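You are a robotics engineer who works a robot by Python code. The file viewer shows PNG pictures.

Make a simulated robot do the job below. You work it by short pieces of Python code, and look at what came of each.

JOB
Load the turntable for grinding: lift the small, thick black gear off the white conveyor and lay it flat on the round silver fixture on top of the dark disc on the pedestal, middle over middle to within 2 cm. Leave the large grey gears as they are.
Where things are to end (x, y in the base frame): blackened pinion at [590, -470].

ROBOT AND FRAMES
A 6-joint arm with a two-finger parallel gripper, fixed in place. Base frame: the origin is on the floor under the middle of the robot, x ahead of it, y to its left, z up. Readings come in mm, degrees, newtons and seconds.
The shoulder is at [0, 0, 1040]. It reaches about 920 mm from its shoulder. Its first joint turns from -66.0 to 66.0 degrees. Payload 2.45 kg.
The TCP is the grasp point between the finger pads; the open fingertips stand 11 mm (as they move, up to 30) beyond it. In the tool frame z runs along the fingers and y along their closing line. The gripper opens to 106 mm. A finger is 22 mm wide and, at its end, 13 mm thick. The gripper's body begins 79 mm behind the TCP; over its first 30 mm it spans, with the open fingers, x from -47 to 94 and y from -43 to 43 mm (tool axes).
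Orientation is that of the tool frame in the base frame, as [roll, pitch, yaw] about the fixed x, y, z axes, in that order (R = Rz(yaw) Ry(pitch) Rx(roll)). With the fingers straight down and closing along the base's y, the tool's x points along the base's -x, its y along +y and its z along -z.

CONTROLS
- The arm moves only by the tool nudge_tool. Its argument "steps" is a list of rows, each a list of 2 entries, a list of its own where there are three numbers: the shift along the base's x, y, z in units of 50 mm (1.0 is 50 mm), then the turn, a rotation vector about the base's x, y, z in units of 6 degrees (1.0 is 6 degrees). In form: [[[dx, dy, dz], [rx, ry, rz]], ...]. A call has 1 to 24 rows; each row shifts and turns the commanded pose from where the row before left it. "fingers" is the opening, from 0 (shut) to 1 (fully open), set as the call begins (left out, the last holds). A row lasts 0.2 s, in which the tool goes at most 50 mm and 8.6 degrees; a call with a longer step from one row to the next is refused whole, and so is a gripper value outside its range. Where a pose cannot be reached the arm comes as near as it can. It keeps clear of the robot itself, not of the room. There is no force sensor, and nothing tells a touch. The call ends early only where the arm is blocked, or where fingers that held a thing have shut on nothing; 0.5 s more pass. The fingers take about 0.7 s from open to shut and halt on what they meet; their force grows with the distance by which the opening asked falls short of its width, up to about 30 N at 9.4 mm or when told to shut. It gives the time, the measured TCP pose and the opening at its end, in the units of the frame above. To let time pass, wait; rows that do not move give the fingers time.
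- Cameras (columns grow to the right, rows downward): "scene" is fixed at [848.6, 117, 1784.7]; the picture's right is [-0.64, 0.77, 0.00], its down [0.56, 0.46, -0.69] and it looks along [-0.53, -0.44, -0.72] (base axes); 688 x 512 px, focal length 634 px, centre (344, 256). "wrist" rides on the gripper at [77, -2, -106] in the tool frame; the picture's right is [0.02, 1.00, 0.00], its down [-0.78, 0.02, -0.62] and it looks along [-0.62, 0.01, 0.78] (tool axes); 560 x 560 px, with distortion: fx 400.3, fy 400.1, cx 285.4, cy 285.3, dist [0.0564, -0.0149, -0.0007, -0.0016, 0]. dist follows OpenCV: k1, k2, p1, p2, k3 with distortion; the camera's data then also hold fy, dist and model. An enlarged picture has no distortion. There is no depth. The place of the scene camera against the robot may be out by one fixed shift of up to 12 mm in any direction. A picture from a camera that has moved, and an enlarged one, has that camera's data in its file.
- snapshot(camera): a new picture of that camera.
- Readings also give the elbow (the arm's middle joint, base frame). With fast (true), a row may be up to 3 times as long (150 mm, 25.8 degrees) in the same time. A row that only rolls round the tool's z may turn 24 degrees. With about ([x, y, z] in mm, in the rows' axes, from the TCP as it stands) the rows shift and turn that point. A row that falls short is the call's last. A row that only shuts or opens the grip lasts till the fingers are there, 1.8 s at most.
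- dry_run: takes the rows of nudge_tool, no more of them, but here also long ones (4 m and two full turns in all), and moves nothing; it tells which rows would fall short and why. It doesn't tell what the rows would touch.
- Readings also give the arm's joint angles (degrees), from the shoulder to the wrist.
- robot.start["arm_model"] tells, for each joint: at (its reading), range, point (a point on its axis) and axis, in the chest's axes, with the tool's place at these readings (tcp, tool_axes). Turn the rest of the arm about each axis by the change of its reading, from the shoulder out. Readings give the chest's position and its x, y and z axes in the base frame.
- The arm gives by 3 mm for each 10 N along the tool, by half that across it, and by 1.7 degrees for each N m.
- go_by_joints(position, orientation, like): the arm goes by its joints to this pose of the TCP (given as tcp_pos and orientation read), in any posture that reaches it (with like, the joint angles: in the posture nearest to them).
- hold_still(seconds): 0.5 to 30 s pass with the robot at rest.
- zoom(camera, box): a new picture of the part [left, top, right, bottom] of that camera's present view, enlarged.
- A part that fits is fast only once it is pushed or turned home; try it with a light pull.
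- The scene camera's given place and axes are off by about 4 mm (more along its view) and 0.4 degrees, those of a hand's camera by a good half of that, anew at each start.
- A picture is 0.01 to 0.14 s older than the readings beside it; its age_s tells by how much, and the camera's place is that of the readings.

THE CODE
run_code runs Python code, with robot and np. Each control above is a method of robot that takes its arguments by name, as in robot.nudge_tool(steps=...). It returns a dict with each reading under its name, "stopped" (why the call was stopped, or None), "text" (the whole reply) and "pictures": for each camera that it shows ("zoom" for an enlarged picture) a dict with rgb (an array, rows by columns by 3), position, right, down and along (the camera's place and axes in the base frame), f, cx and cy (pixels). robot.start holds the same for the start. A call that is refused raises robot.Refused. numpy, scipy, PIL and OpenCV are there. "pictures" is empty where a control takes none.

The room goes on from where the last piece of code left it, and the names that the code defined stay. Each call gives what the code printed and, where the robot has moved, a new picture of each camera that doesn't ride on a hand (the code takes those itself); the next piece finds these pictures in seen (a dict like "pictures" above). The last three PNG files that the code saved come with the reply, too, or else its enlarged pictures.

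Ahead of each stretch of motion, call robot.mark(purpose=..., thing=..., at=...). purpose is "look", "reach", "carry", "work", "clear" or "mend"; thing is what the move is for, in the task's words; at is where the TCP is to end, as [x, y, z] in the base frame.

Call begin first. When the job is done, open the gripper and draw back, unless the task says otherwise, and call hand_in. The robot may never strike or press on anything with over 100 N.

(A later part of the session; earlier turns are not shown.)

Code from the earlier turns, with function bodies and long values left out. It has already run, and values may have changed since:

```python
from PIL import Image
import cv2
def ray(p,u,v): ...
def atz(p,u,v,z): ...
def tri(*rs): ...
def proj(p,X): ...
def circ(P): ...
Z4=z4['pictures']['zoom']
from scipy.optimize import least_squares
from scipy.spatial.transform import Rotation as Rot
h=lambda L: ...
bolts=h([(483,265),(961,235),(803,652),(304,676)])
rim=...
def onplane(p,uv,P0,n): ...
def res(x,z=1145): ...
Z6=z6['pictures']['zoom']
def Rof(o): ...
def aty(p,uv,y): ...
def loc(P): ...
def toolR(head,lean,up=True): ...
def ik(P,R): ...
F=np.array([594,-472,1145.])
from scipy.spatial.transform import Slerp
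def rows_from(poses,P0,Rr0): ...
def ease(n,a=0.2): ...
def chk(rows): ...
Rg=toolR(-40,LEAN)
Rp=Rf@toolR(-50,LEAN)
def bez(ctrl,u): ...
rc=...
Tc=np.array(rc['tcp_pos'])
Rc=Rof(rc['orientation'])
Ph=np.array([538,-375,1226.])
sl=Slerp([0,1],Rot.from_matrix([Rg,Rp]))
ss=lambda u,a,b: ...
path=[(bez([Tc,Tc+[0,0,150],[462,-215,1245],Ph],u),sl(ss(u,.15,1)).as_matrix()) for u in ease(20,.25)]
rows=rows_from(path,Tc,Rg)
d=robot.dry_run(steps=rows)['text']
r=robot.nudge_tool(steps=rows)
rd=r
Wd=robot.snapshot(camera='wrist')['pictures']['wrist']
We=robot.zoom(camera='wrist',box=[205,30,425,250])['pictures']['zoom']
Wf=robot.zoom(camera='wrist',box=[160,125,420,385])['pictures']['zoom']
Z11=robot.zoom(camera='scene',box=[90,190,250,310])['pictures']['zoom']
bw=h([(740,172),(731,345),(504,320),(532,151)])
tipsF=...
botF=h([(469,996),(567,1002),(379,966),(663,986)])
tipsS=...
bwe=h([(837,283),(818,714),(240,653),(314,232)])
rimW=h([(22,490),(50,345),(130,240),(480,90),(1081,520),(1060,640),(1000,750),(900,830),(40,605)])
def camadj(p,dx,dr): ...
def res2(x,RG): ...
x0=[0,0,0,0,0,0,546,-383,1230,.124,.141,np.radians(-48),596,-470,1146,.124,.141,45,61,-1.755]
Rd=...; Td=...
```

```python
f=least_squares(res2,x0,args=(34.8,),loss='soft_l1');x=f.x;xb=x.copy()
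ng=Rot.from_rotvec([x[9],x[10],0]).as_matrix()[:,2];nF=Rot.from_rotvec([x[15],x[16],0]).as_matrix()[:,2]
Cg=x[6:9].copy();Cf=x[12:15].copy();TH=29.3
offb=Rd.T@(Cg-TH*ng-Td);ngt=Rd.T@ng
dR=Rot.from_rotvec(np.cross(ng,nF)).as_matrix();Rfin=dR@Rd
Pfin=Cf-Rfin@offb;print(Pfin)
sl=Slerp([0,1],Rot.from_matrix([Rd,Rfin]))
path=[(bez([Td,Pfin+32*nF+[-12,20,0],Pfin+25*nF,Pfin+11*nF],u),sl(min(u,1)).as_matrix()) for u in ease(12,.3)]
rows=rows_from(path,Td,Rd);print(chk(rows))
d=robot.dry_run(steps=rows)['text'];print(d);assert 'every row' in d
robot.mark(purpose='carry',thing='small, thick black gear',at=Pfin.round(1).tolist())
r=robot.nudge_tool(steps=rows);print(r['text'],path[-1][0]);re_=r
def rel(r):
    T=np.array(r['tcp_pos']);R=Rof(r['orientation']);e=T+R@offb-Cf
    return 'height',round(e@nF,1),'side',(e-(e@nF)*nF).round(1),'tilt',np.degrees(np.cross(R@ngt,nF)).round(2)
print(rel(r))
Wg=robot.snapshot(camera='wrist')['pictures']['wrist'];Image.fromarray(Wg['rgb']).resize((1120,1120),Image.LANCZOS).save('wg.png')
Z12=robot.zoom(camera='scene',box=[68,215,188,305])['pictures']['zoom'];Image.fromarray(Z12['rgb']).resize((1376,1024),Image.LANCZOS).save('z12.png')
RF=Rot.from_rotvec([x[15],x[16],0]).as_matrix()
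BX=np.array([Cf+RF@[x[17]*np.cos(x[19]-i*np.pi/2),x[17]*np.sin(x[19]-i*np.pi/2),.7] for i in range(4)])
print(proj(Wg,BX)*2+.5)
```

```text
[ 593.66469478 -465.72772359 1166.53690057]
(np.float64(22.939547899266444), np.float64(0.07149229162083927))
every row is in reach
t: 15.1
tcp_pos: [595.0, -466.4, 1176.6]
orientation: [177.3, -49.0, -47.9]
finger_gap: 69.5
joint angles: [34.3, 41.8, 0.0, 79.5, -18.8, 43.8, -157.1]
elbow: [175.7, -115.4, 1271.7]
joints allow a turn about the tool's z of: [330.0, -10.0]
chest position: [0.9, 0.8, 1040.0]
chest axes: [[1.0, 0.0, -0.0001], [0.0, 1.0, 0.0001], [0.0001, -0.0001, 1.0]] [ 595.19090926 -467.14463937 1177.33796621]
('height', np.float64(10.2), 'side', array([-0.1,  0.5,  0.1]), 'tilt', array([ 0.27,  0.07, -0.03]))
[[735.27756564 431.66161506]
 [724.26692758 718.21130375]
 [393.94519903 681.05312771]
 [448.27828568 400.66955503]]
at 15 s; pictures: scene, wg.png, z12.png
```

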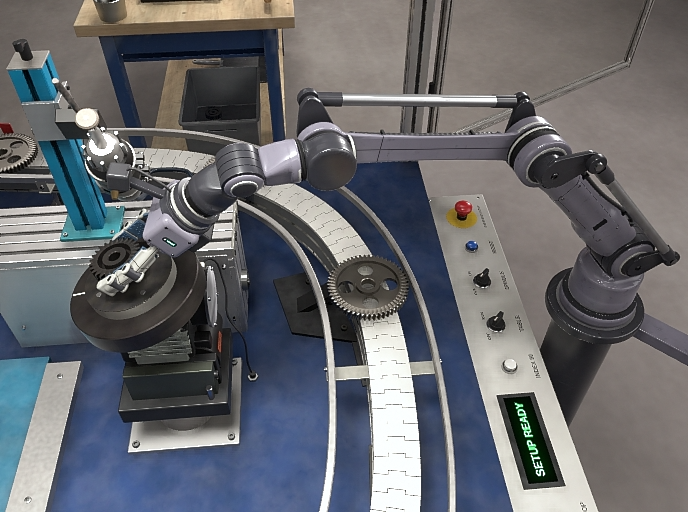

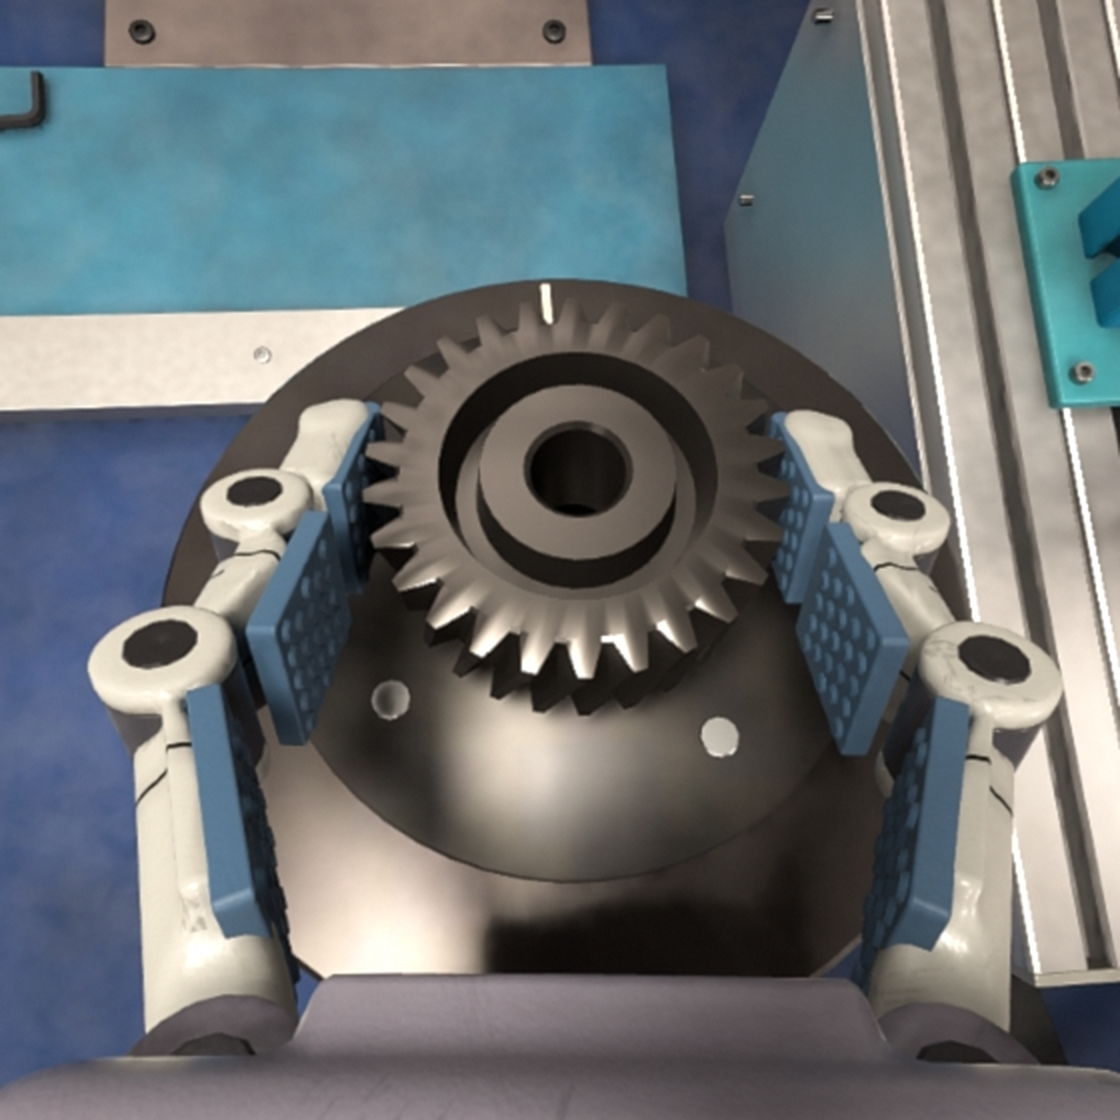

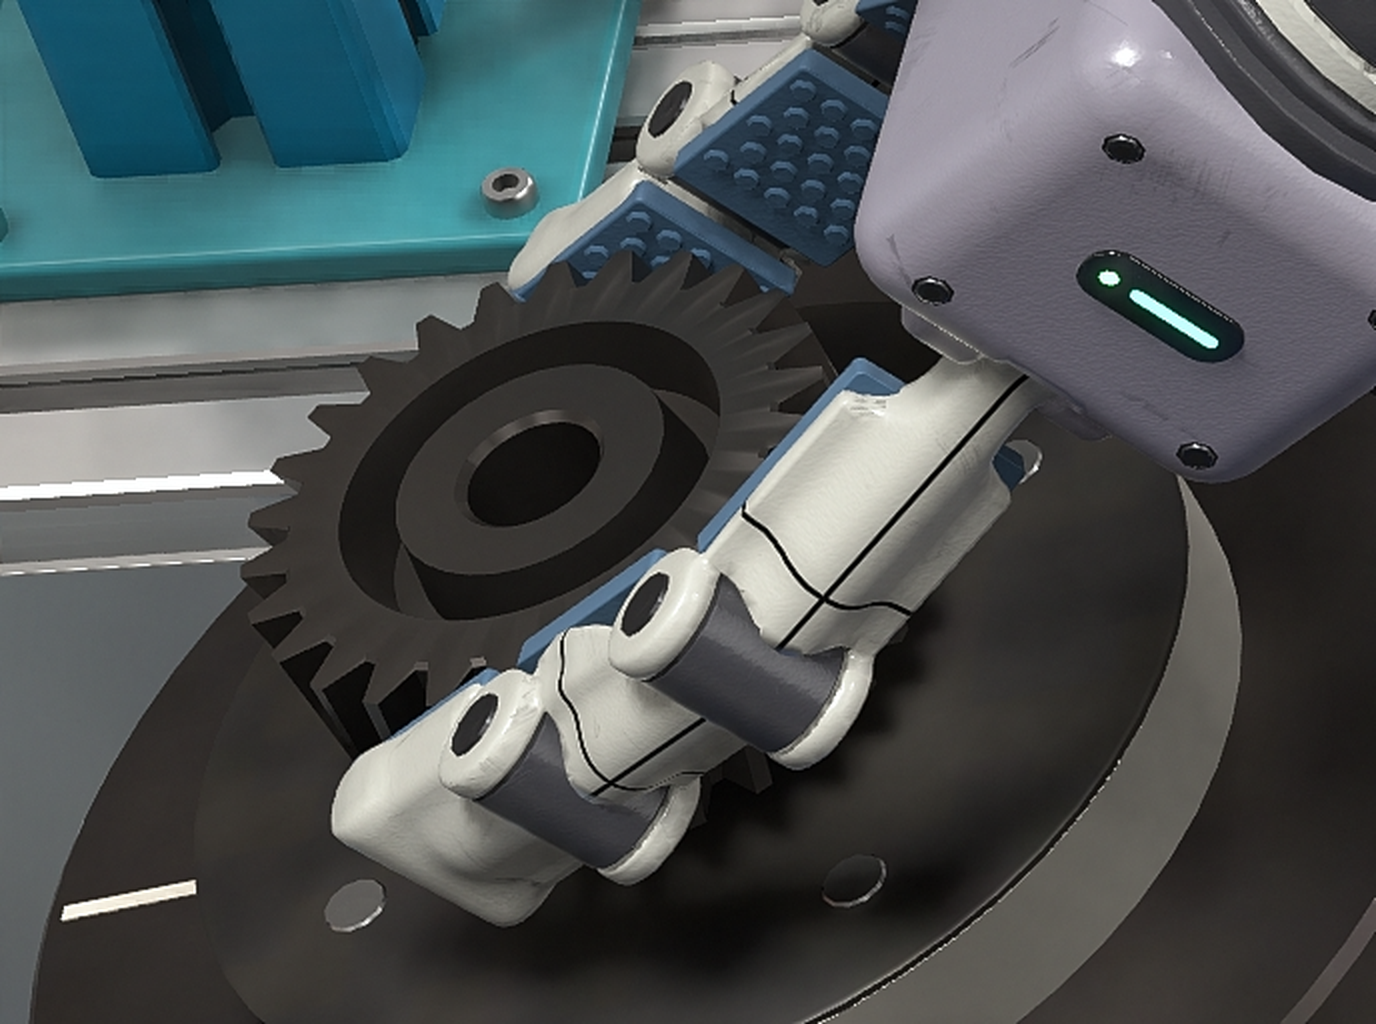

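```python
Te=np.array(re_['tcp_pos']);Re=Rof(re_['orientation'])
A=camadj(Z12,xb[:3],xb[3:6])
print(proj(A,BX)*2+.5)
Ce=Te+Re@(offb+TH*ngt)
print(proj(A,Ce)*2+.5)
def res3(y):
    dx,dr=y[:3],y[3:6];Rr=Rot.from_rotvec(dr).as_matrix()
    Wq=camadj(Wg,Ce+dx+Rr@(Wg['position']-Ce)-Wg['position'],dr)
    o=list((proj(Wq,BX[1:3])-h([(720,737),(391,700)])).ravel()*2)
    for t in h([(350,785),(430,850),(560,882),(690,858),(790,788)]): o.append(2*(np.linalg.norm(onplane(Wq,t,Cf,nF)-Cf)-xb[18]))
    o+=list(proj(A,Ce+dx)[0]-h([(530,468)])[0])
    return o+list(dr/np.radians(.4))
f=least_squares(res3,np.zeros(6));print(f.x[:3],np.degrees(f.x[3:]),f.fun.round(1))
ne=Rot.from_rotvec(f.x[3:]).as_matrix()@Re@ngt
e=Ce+f.x[:3]-TH*ne-Cf;print('height',e@nF,'side',e-(e@nF)*nF,np.degrees(np.cross(ne,nF)))
```

```text
[[ 534.60885237  491.85888075]
 [1011.05564202  463.3567472 ]
 [ 853.49390836  879.66265742]
 [ 356.02543444  903.22259542]]
[[546.88775696 469.54044975]]
[ 1.31960404 -2.71217627 -0.12686046] [-0.2656934  -0.30194256 -0.05885975] [ 1.8 -2.3 -1.8 -2.4 -2.1 -0.3 -0.7 -1.2 -2.2 -3.2 -1.1 -0.7 -0.8 -0.1]
height 10.616574085782158 side [ 1.35464501 -2.29097963 -0.49195183] [ 0.53143839  0.379397   -0.025323  ]
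at 15 s; pictures: none, as the robot has not moved
```

```python
side=np.array([1.4,-2.4,-.5])
Pend=Te-side-10.6*nF
path=[(bez([Te,Te-side-1.5*nF,Te-side-4*nF,Pend],u),Re) for u in [.2,.45,.65,.8,.92,1]]
robot.mark(purpose='carry',thing='small, thick black gear',at=Pend.round(1).tolist())
r=robot.nudge_tool(steps=rows_from(path,Te,Re));print(r['text'],Pend);rf=r;print(rel(r))
Wh=robot.snapshot(camera='wrist')['pictures']['wrist'];Image.fromarray(Wh['rgb']).resize((1120,1120),Image.LANCZOS).save('wh.png')
Z13=robot.zoom(camera='scene',box=[68,215,188,305])['pictures']['zoom'];Image.fromarray(Z13['rgb']).resize((1376,1024),Image.LANCZOS).save('z13.png')
print(proj(A,Cf+TH*nF)*2+.5,proj(A,Cf+(TH+4)*nF)*2+.5)
```

```text
t: 16.5
tcp_pos: [593.6, -464.2, 1174.3]
orientation: [177.3, -50.0, -47.6]
finger_gap: 69.5
joint angles: [34.2, 40.2, 0.0, 82.0, -19.2, 42.9, -156.8]
elbow: [166.8, -115.7, 1277.7]
joints allow a turn about the tool's z of: [330.0, -10.0]
chest position: [0.8, 0.9, 1040.0]
chest axes: [[1.0, 0.0, 0.0], [0.0, 1.0, 0.0], [0.0, 0.0, 1.0]] [ 592.12928422 -462.63460843 1166.69170038]
('height', np.float64(7.7), 'side', array([-0.8,  2. ,  0.4]), 'tilt', array([ 1.05,  0.71, -0.06]))
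[[582.4026932  525.05375478]] [[567.07152854 502.82398494]]
at 17 s; pictures: scene, wh.png, z13.png
```

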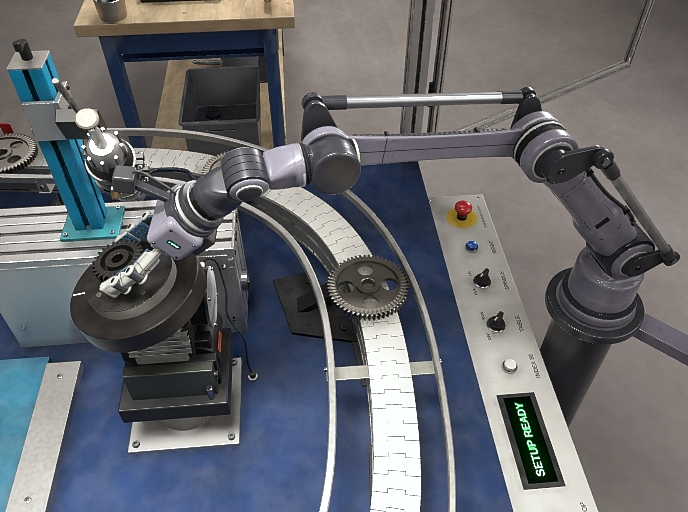

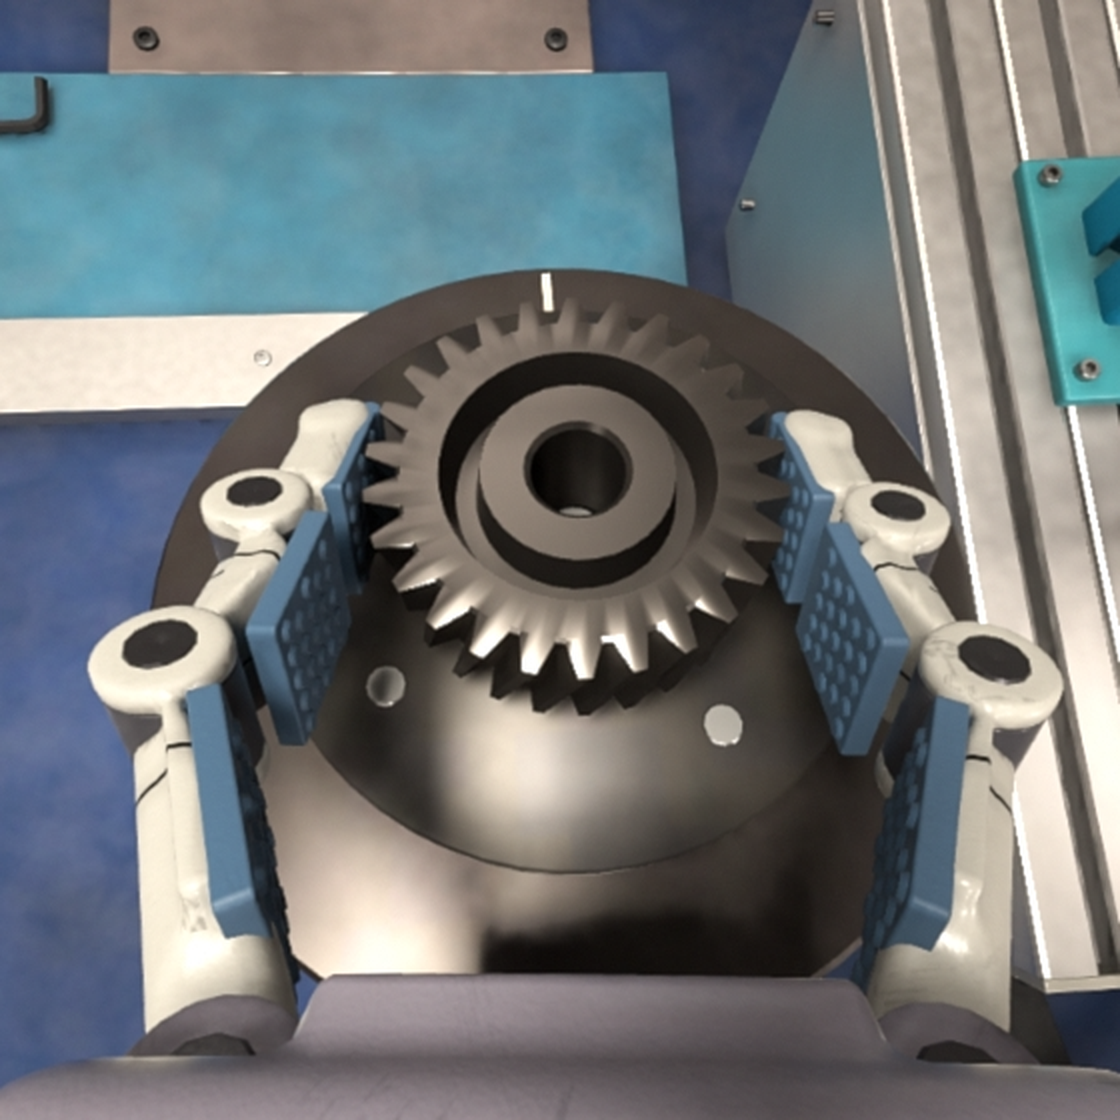

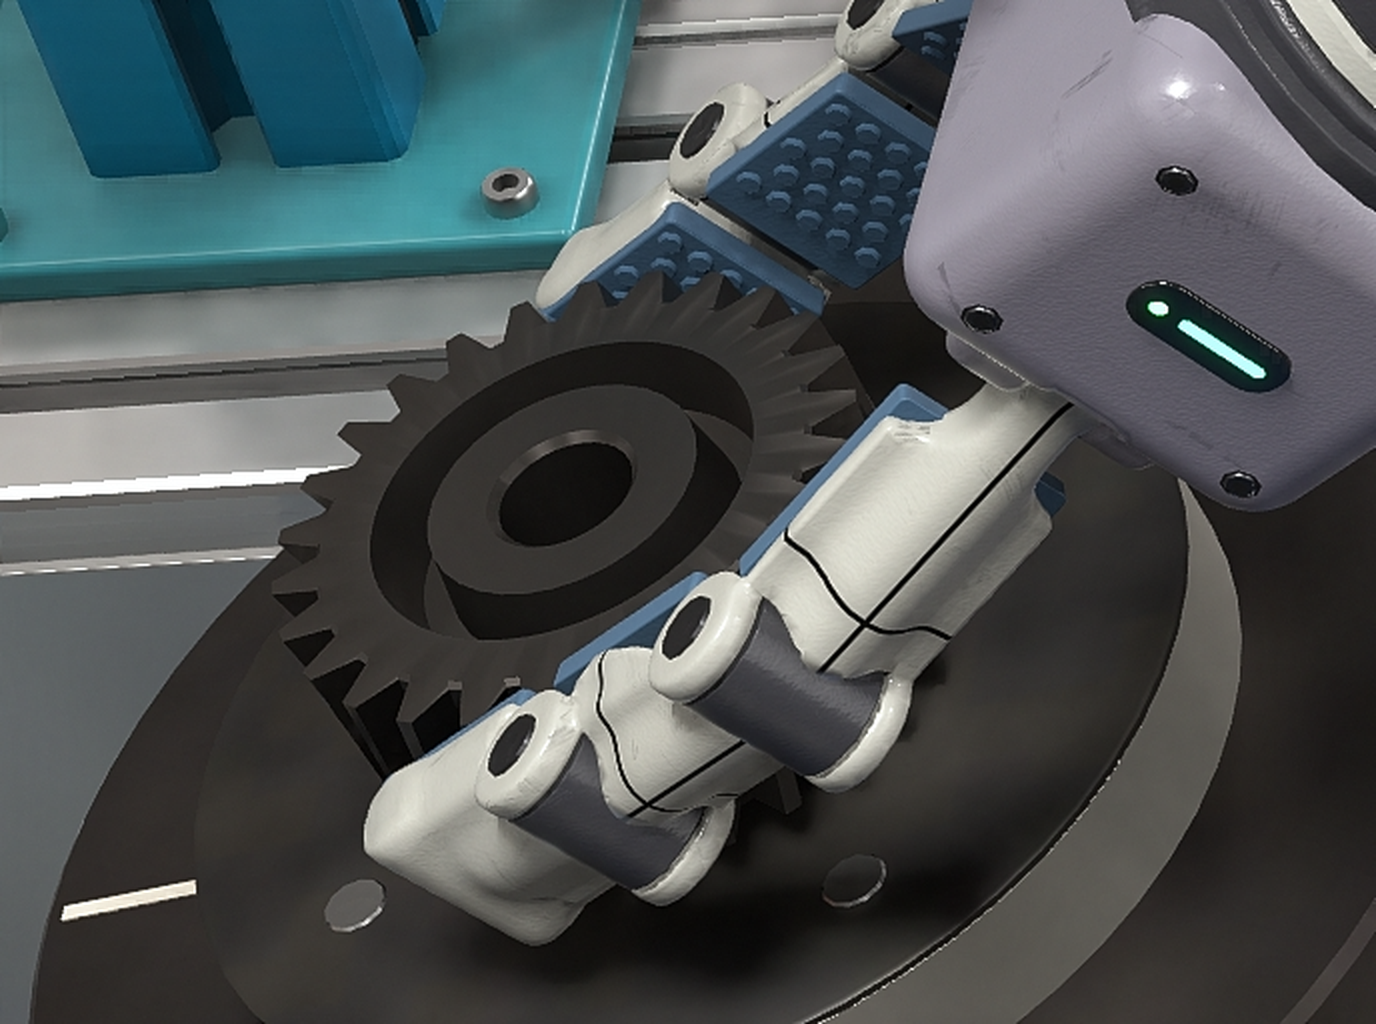

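```python
Tf=np.array(rf['tcp_pos']);Rf2=Rof(rf['orientation'])
Ce2=Tf+Rf2@(offb+TH*ngt)
def res4(y):
    dx,dr=y[:3],y[3:6];Rr=Rot.from_rotvec(dr).as_matrix()
    Wq=camadj(Wh,Ce2+dx+Rr@(Wh['position']-Ce2)-Wh['position'],dr)
    o=list((proj(Wq,BX[1:3])-h([(723.5,723.5),(386,686)])).ravel()*2)
    for t in h([(350,782),(430,840),(560,872),(690,849),(790,785)]): o.append(1*(np.linalg.norm(onplane(Wq,t,Cf,nF)-Cf)-xb[18]))
    o+=list(proj(A,Ce2+dx)[0]-h([(562,488)])[0])
    return o+list(dr/np.radians(.4))
f=least_squares(res4,np.zeros(6));print(f.x[:3],np.degrees(f.x[3:]),f.fun.round(1))
ne=Rot.from_rotvec(f.x[3:]).as_matrix()@Rf2@ngt
e=Ce2+f.x[:3]-TH*ne-Cf;print('height',e@nF,'side',e-(e@nF)*nF,np.degrees(np.cross(ne,nF)))
def gam(im,g=.55): return (255*(im/255.)**g).astype(np.uint8)
Wi=robot.zoom(camera='wrist',box=[242,190,336,284])['pictures']['zoom'];Image.fromarray(gam(Wi['rgb'])).resize((1120,1120),Image.LANCZOS).save('wi.png')
im=cv2.resize(gam(Z13['rgb']),(1376,1024),interpolation=cv2.INTER_CUBIC)
for hh,col in ((0,(255,0,0)),(7.1,(0,255,0))):
    for a in np.linspace(0,2*np.pi,90):
        u=proj(A,Cf+RF@[34.8*np.cos(a),34.8*np.sin(a),hh])[0]*2+.5;cv2.circle(im,(int(u[0]),int(u[1])),2,col,-1)
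Image.fromarray(im).save('z13g.png')
```

```text
[ 1.33947979 -1.67948793 -0.73634181] [-0.28648684 -0.74190943 -0.27603543] [ 0.4 -1.4 -1.  -1.3 -0.6 -0.3 -0.3 -0.5 -0.5 -2.8  0.2 -0.7 -1.9 -0.7]
height 7.376523559371849 side [ 1.01121241  0.19420197 -0.11741056] [1.31076103 1.47524734 0.00831388]
at 17 s; pictures: wi.png, z13g.png
```

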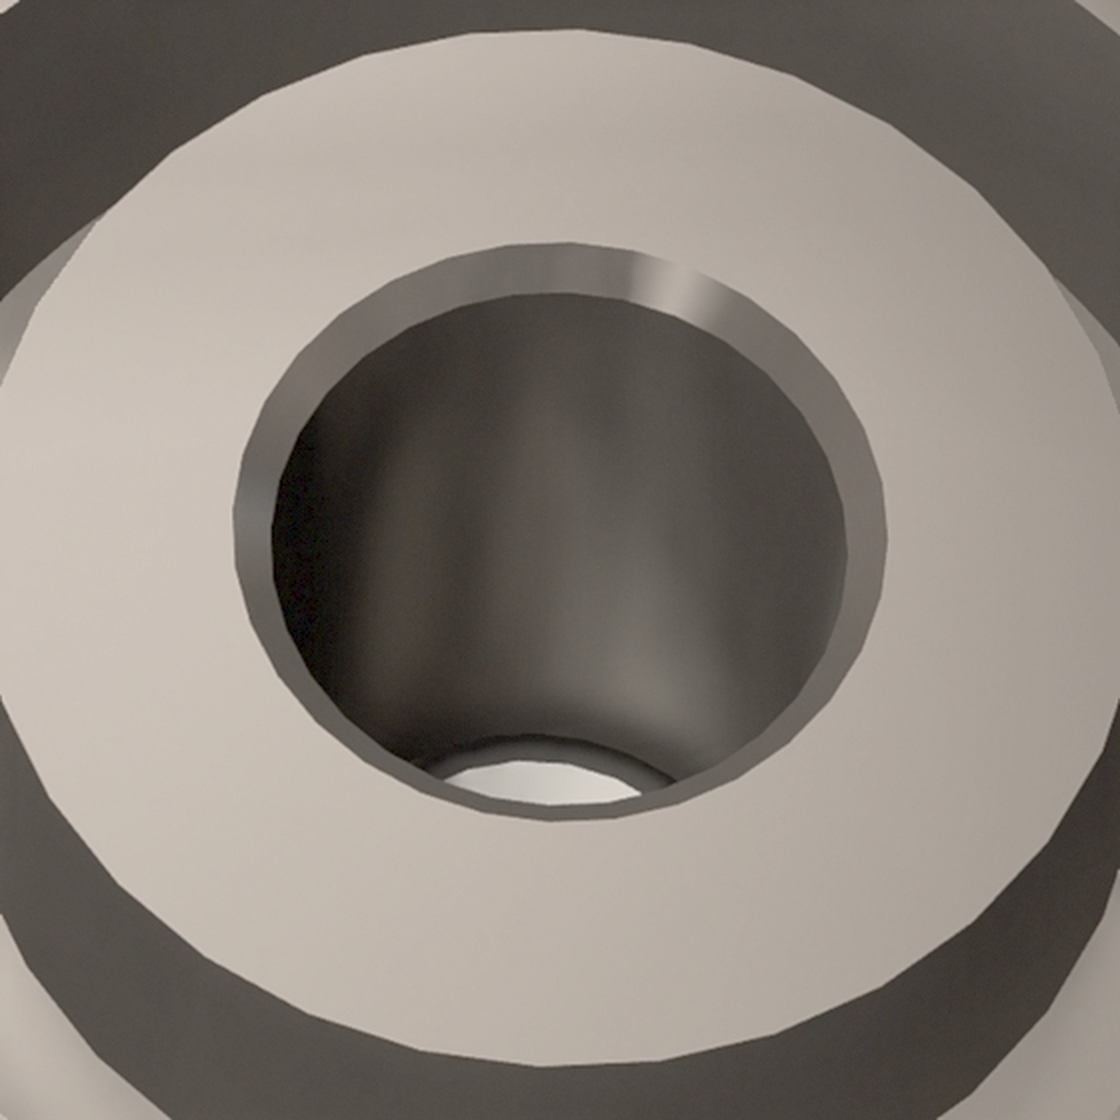

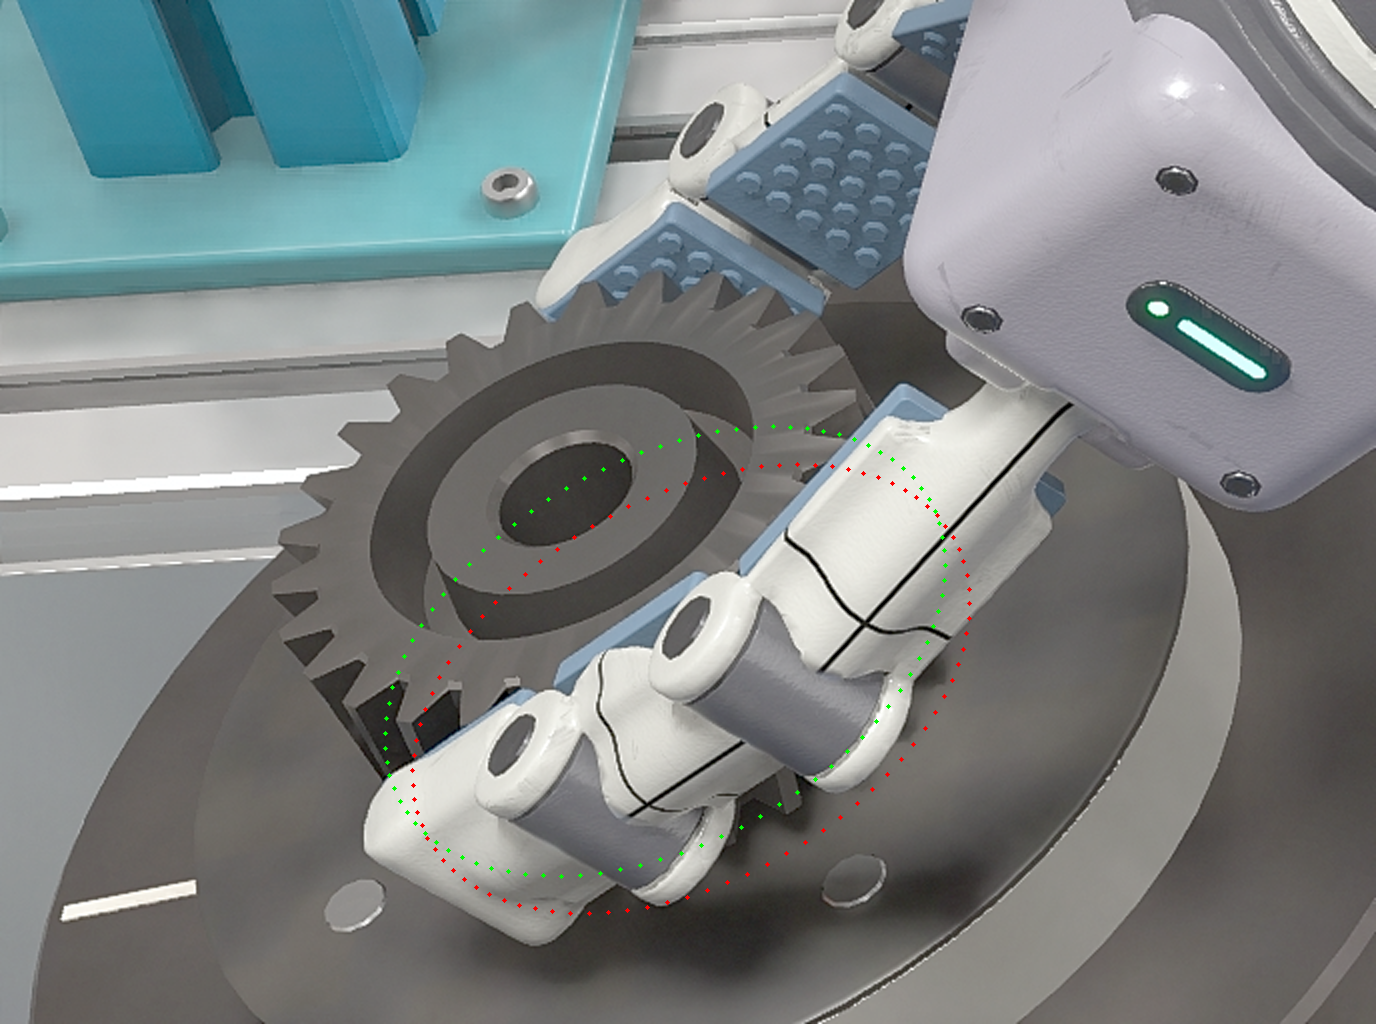

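```python
robot.mark(purpose='carry',thing='small, thick black gear',at=Tf.round(1).tolist())
r=robot.nudge_tool(steps=[[(2*nF/50).tolist(),[0,0,0]]]*2);print(r['text']);print(rel(r))
if rel(r)[1]<8.4:
    r=robot.nudge_tool(steps=[[(2.3*nF/50).tolist(),[0,0,0]]]);print(r['text']);print(rel(r))
rg=r
Wj=robot.snapshot(camera='wrist')['pictures']['wrist'];Image.fromarray(Wj['rgb']).resize((1120,1120),Image.LANCZOS).save('wj.png')
Wk=robot.zoom(camera='wrist',box=[242,190,336,284])['pictures']['zoom'];Image.fromarray(gam(Wk['rgb'])).resize((1120,1120),Image.LANCZOS).save('wk.png')
Z14=robot.zoom(camera='scene',box=[68,215,188,305])['pictures']['zoom'];Image.fromarray(gam(Z14['rgb'])).resize((1376,1024),Image.LANCZOS).save('z14.png')
```

```text
t: 17.2
tcp_pos: [593.9, -464.5, 1174.4]
orientation: [177.2, -49.2, -47.7]
finger_gap: 69.5
joint angles: [34.2, 41.0, 0.0, 80.9, -19.1, 43.7, -157.0]
elbow: [167.5, -114.6, 1277.0]
joints allow a turn about the tool's z of: [330.0, -10.0]
chest position: [0.9, 0.8, 1040.0]
chest axes: [[1.0, 0.0, -0.0001], [0.0, 1.0, 0.0002], [0.0001, -0.0002, 1.0]]
('height', np.float64(7.7), 'side', array([-0.8,  2. ,  0.4]), 'tilt', array([ 0.48,  0.14, -0.05]))
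t: 17.6
tcp_pos: [593.9, -464.8, 1174.1]
orientation: [177.2, -48.9, -47.7]
finger_gap: 69.5
joint angles: [34.2, 41.2, 0.0, 80.4, -18.9, 43.9, -157.1]
elbow: [170.5, -114.5, 1272.4]
joints allow a turn about the tool's z of: [330.0, -10.0]
chest position: [0.9, 0.8, 1040.0]
chest axes: [[1.0, 0.0, -0.0001], [0.0, 1.0, 0.0001], [0.0001, -0.0001, 1.0]]
('height', np.float64(7.4), 'side', array([-0.8,  1.8,  0.3]), 'tilt', array([ 0.26, -0.06, -0.04]))
at 18 s; pictures: scene, wj.png, wk.png, z14.png
```

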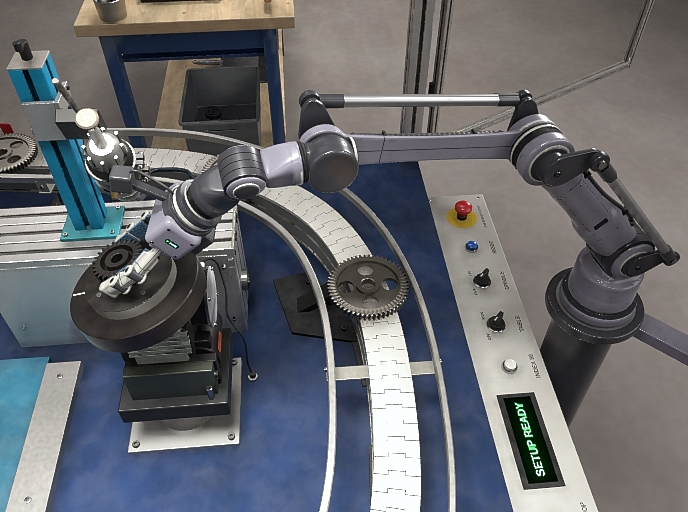

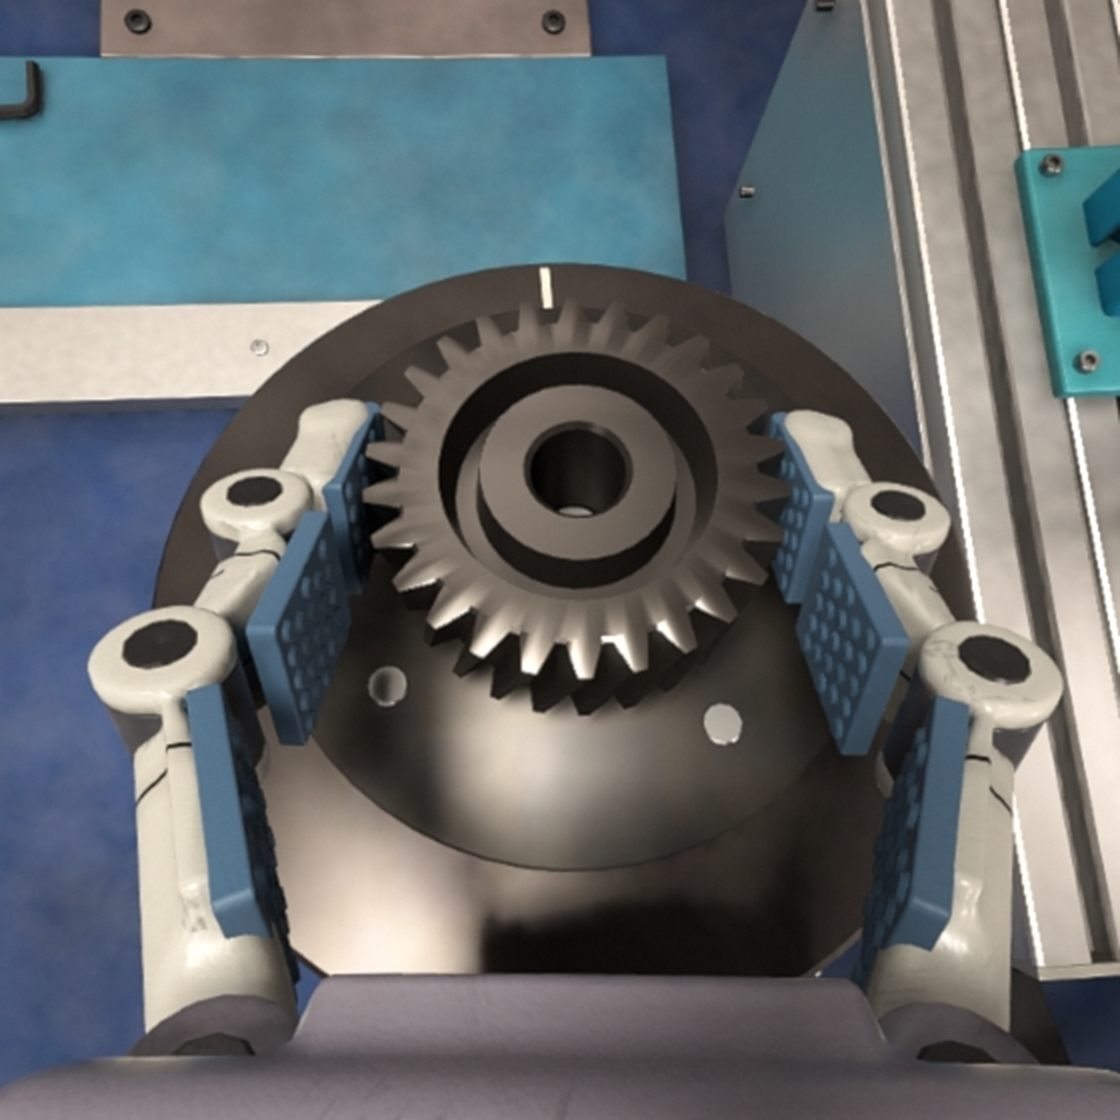

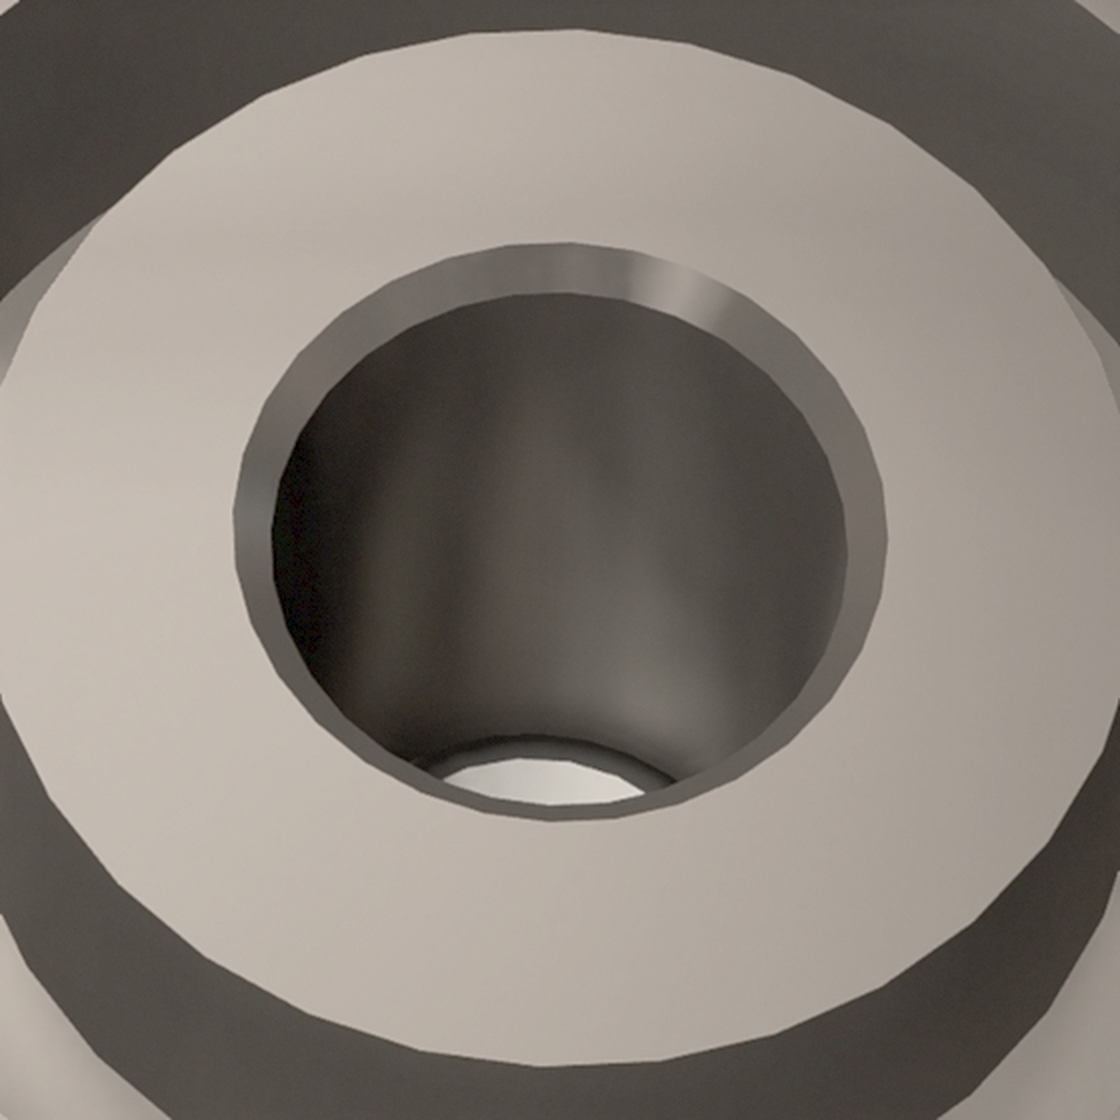

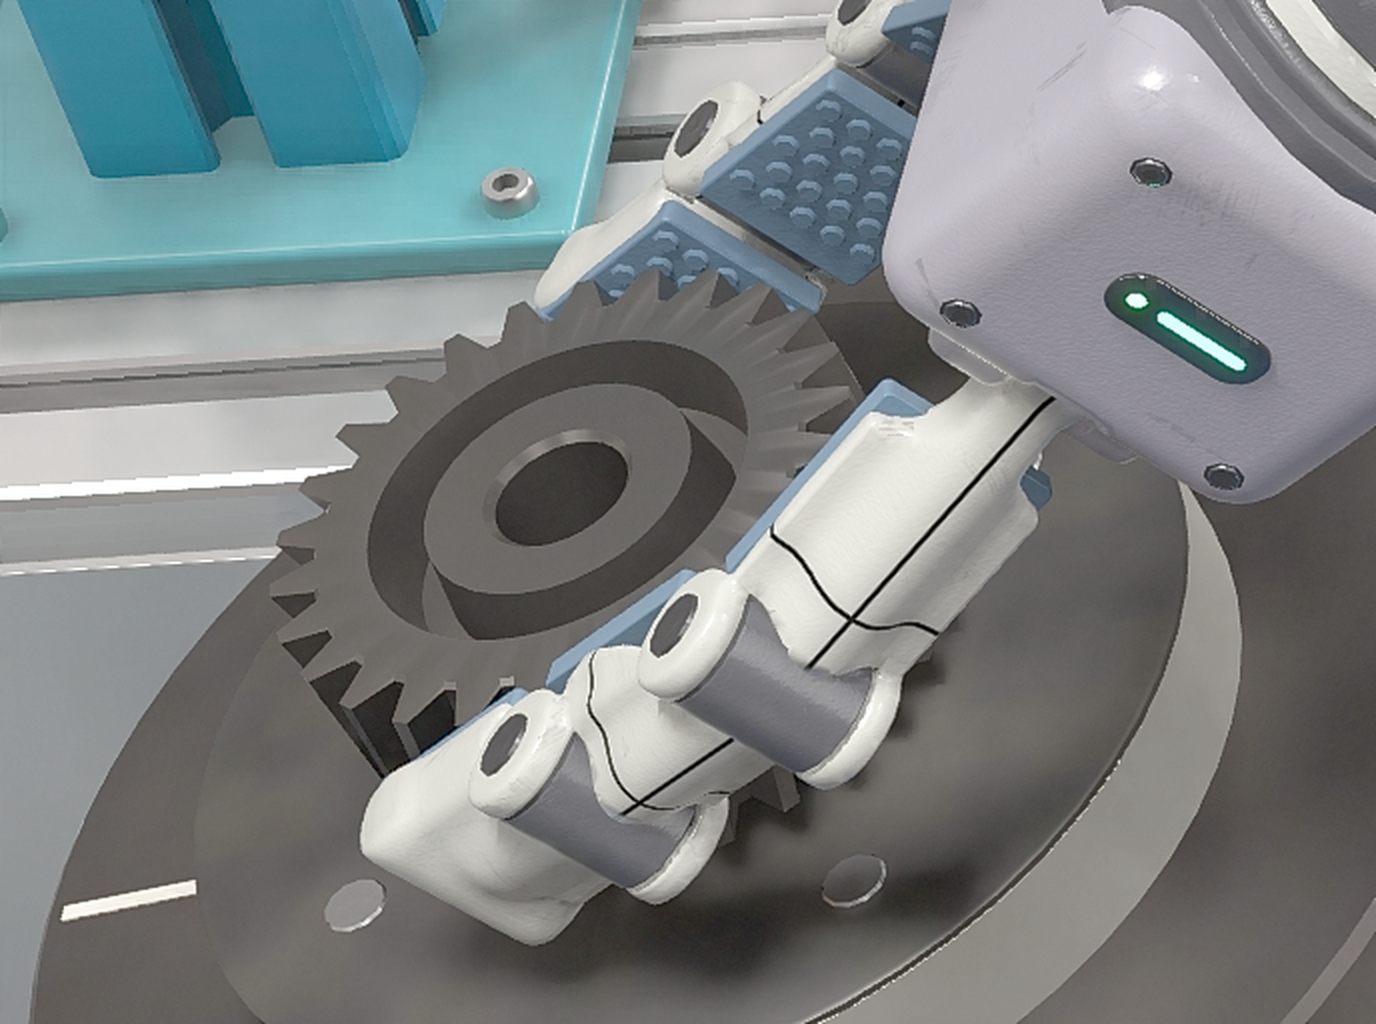

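```python
Tg=np.array(rg['tcp_pos']);Rg2=Rof(rg['orientation'])
Pout=Tg-115*Rg2[:,2]+[0,0,10]
robot.mark(purpose='clear',thing='small, thick black gear',at=Pout.round(1).tolist())
r=robot.nudge_tool(steps=[[[0,0,0],[0,0,0]]],fingers=0.9);print(r['text']);ro=r
Wl=robot.snapshot(camera='wrist')['pictures']['wrist'];Image.fromarray(Wl['rgb']).resize((1120,1120),Image.LANCZOS).save('wl.png')
Z15=robot.zoom(camera='scene',box=[68,215,188,305])['pictures']['zoom'];Image.fromarray(gam(Z15['rgb'])).resize((1376,1024),Image.LANCZOS).save('z15.png')
```

```text
t: 18.4
tcp_pos: [593.3, -463.5, 1174.5]
orientation: [177.2, -48.9, -47.7]
finger_gap: 94.7
joint angles: [34.0, 41.0, 0.0, 80.5, -19.0, 44.0, -156.9]
elbow: [170.5, -114.5, 1272.4]
joints allow a turn about the tool's z of: [330.0, -10.0]
chest position: [0.8, 0.9, 1040.0]
chest axes: [[1.0, 0.0, 0.0], [0.0, 1.0, 0.0], [0.0, 0.0, 1.0]]
at 18 s; pictures: scene, wl.png, z15.png
```

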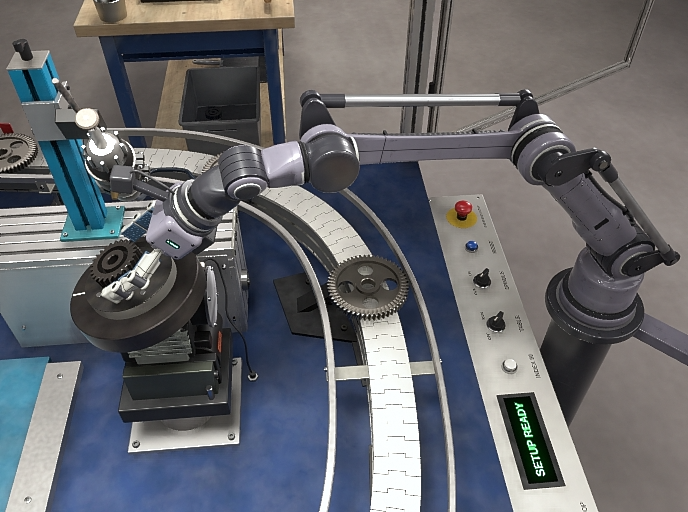

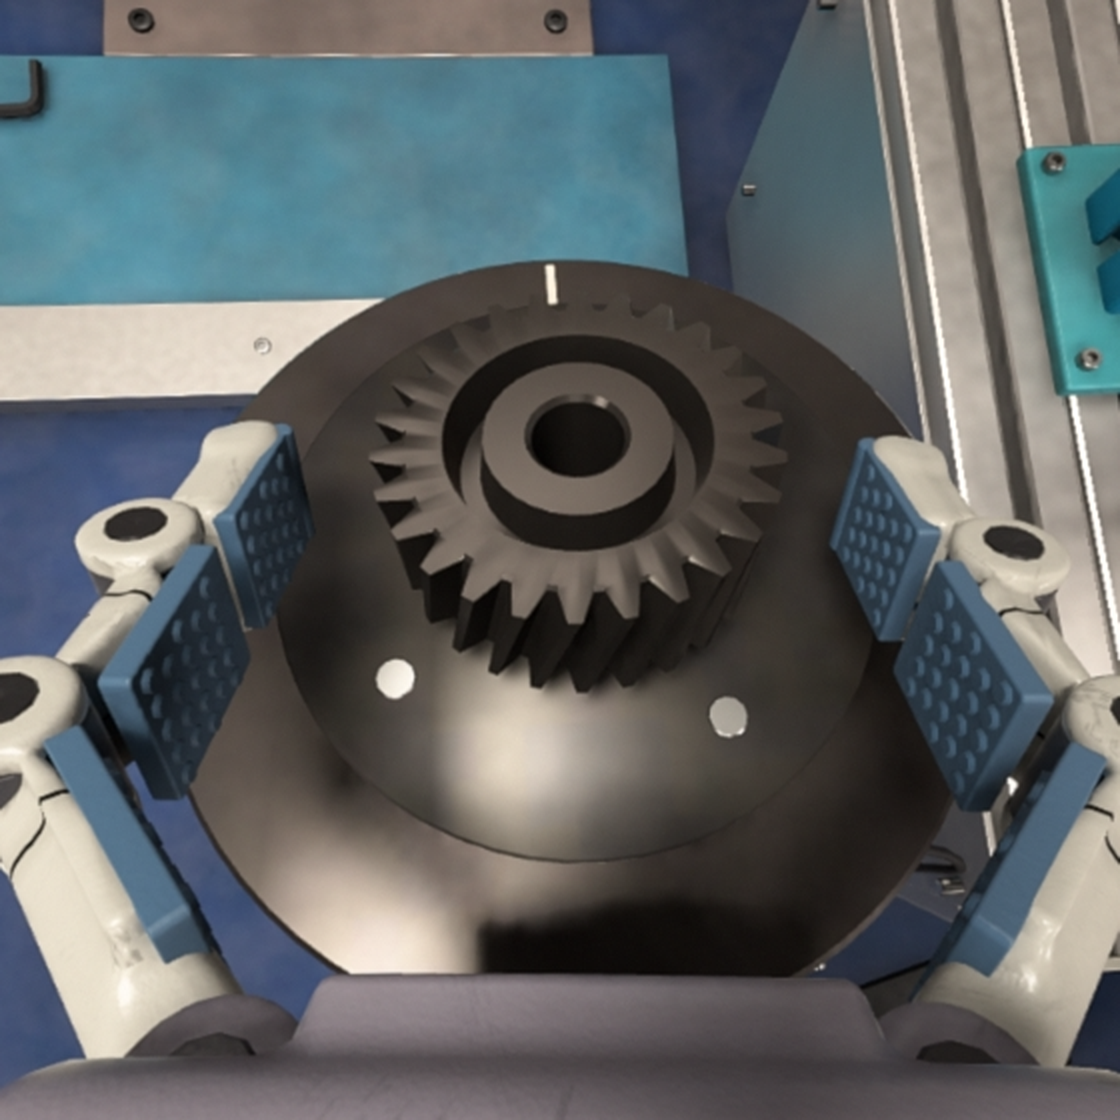

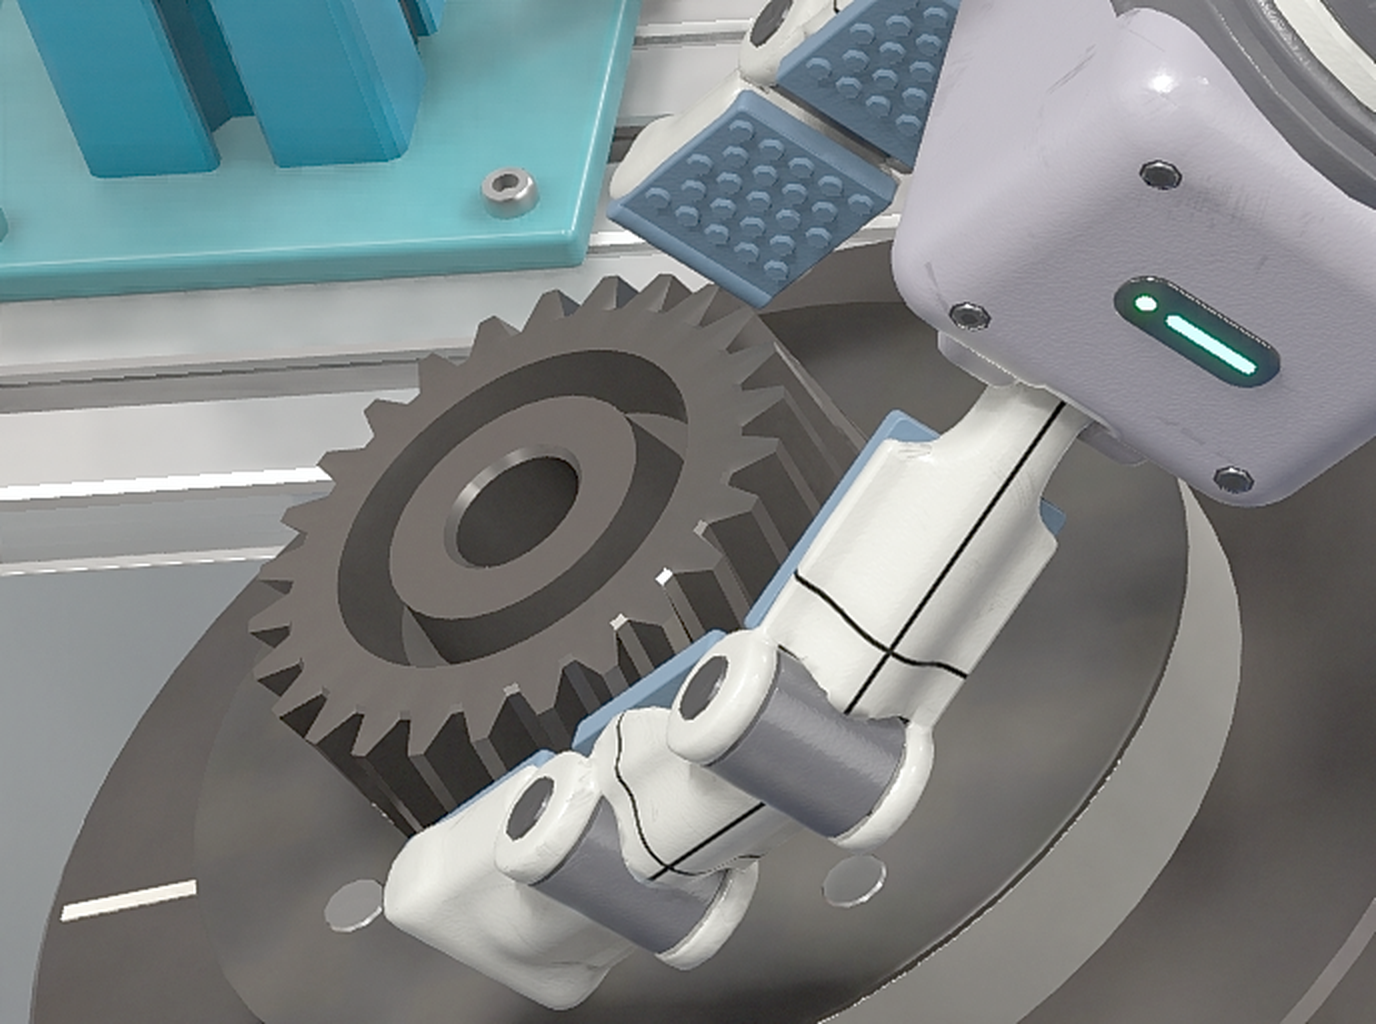

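```python
Wm=robot.zoom(camera='wrist',box=[160,125,420,385])['pictures']['zoom'];Image.fromarray(gam(Wm['rgb'])).resize((1120,1120),Image.LANCZOS).save('wm.png')
Z16=robot.zoom(camera='scene',box=[68,215,188,305])['pictures']['zoom']
print(np.abs(Z16['rgb'].astype(int)-Z15['rgb']).mean())
t15=h([(668,276),(611,277),(551,291),(489,318),(428,356),(372,404),(324,458),(286,516),(261,574),(250,628),(255,676),(276,715),(311,741),(359,754),(416,753)])
def fitg(cam,tips,x0,sgn,extra=None):
    def rs(y):
        R=RF@Rot.from_rotvec([y[3],y[4],0]).as_matrix();C=Cf+RF@y[:3];o=[]
        for i,t in enumerate(tips):
            a=y[5]+sgn*i*2*np.pi/26;o+=list(proj(cam,C+R@[34.8*np.cos(a),34.8*np.sin(a),0])[0]-t)
        if extra: o+=extra(C,R)
        return o
    return least_squares(rs,x0)
# wrist camera located from the fixture itself
def fixcam(Wx,b,rimpts):
    def rs(y):
        q=camadj(Wx,y[:3],y[3:]);o=list((proj(q,BX[1:3])-h(b)).ravel()*2)
        for t in h(rimpts): o.append(2*(np.linalg.norm(onplane(q,t,Cf,nF)-Cf)-xb[18]))
        return o+list(y[3:]/np.radians(.3))+list(y[:3]/3)
    f=least_squares(rs,np.zeros(6));return f
f=fixcam(Wl,[(728,716),(395,677)],[(300,680),(400,803),(570,861),(750,810),(860,660),(330,420),(552,303)]);print(f.x,f.fun.round(1))
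Wl2=camadj(Wl,f.x[:3],f.x[3:])
g=fitg(A,t15,[4,-4,34,.1,.1,-2.7],1,lambda C,R:list(3*(proj(Wl2,C)[0]-h([(577,435)])[0])));print(g.x[:3],np.degrees(g.x[3:]),np.std(g.fun))
nl=Rot.from_rotvec([g.x[3],g.x[4],0]).as_matrix()[:,2];bl=g.x[:3]-TH*nl;print('bottom centre',bl,'lowest',bl[2]-34.8*np.hypot(*nl[:2]),'tilt',np.degrees(np.arccos(nl[2])))
t14=h([(770,286),(717,272),(655,270),(588,281),(519,303),(452,337),(391,380),(341,430),(303,484),(279,539),(271,592),(280,640),(306,678),(347,704),(402,720)])
g2=fitg(A,t14,[0,0,36,0,0,-3.1],1);print(g2.x[:3],np.degrees(g2.x[3:]),np.std(g2.fun))
```

```text
0.8081499439801356
[ 1.29101565e+00 -1.96343358e+00  8.70532663e-01  1.67947175e-04
  1.00287560e-03  2.58841394e-03] [-1.1 -1.   1.1 -0.1 -1.5 -1.  -0.1 -0.6 -2.  -0.5  0.7  0.   0.2  0.5
  0.4 -0.7  0.3]
[ 4.75230983 -3.03560107 34.95599888] [   4.62285508    7.3736881  -161.55871622] 0.7811316655592256
bottom centre [ 0.99602572 -0.68063882  5.99335945] lowest 0.7276867121414705 tilt 8.702991747673597
[ 2.08310452 10.28664605 43.54322826] [-2.15666690e-02 -4.82677864e-01 -1.72137221e+02] 0.4798376383832251
at 18 s; pictures: wm.png
```

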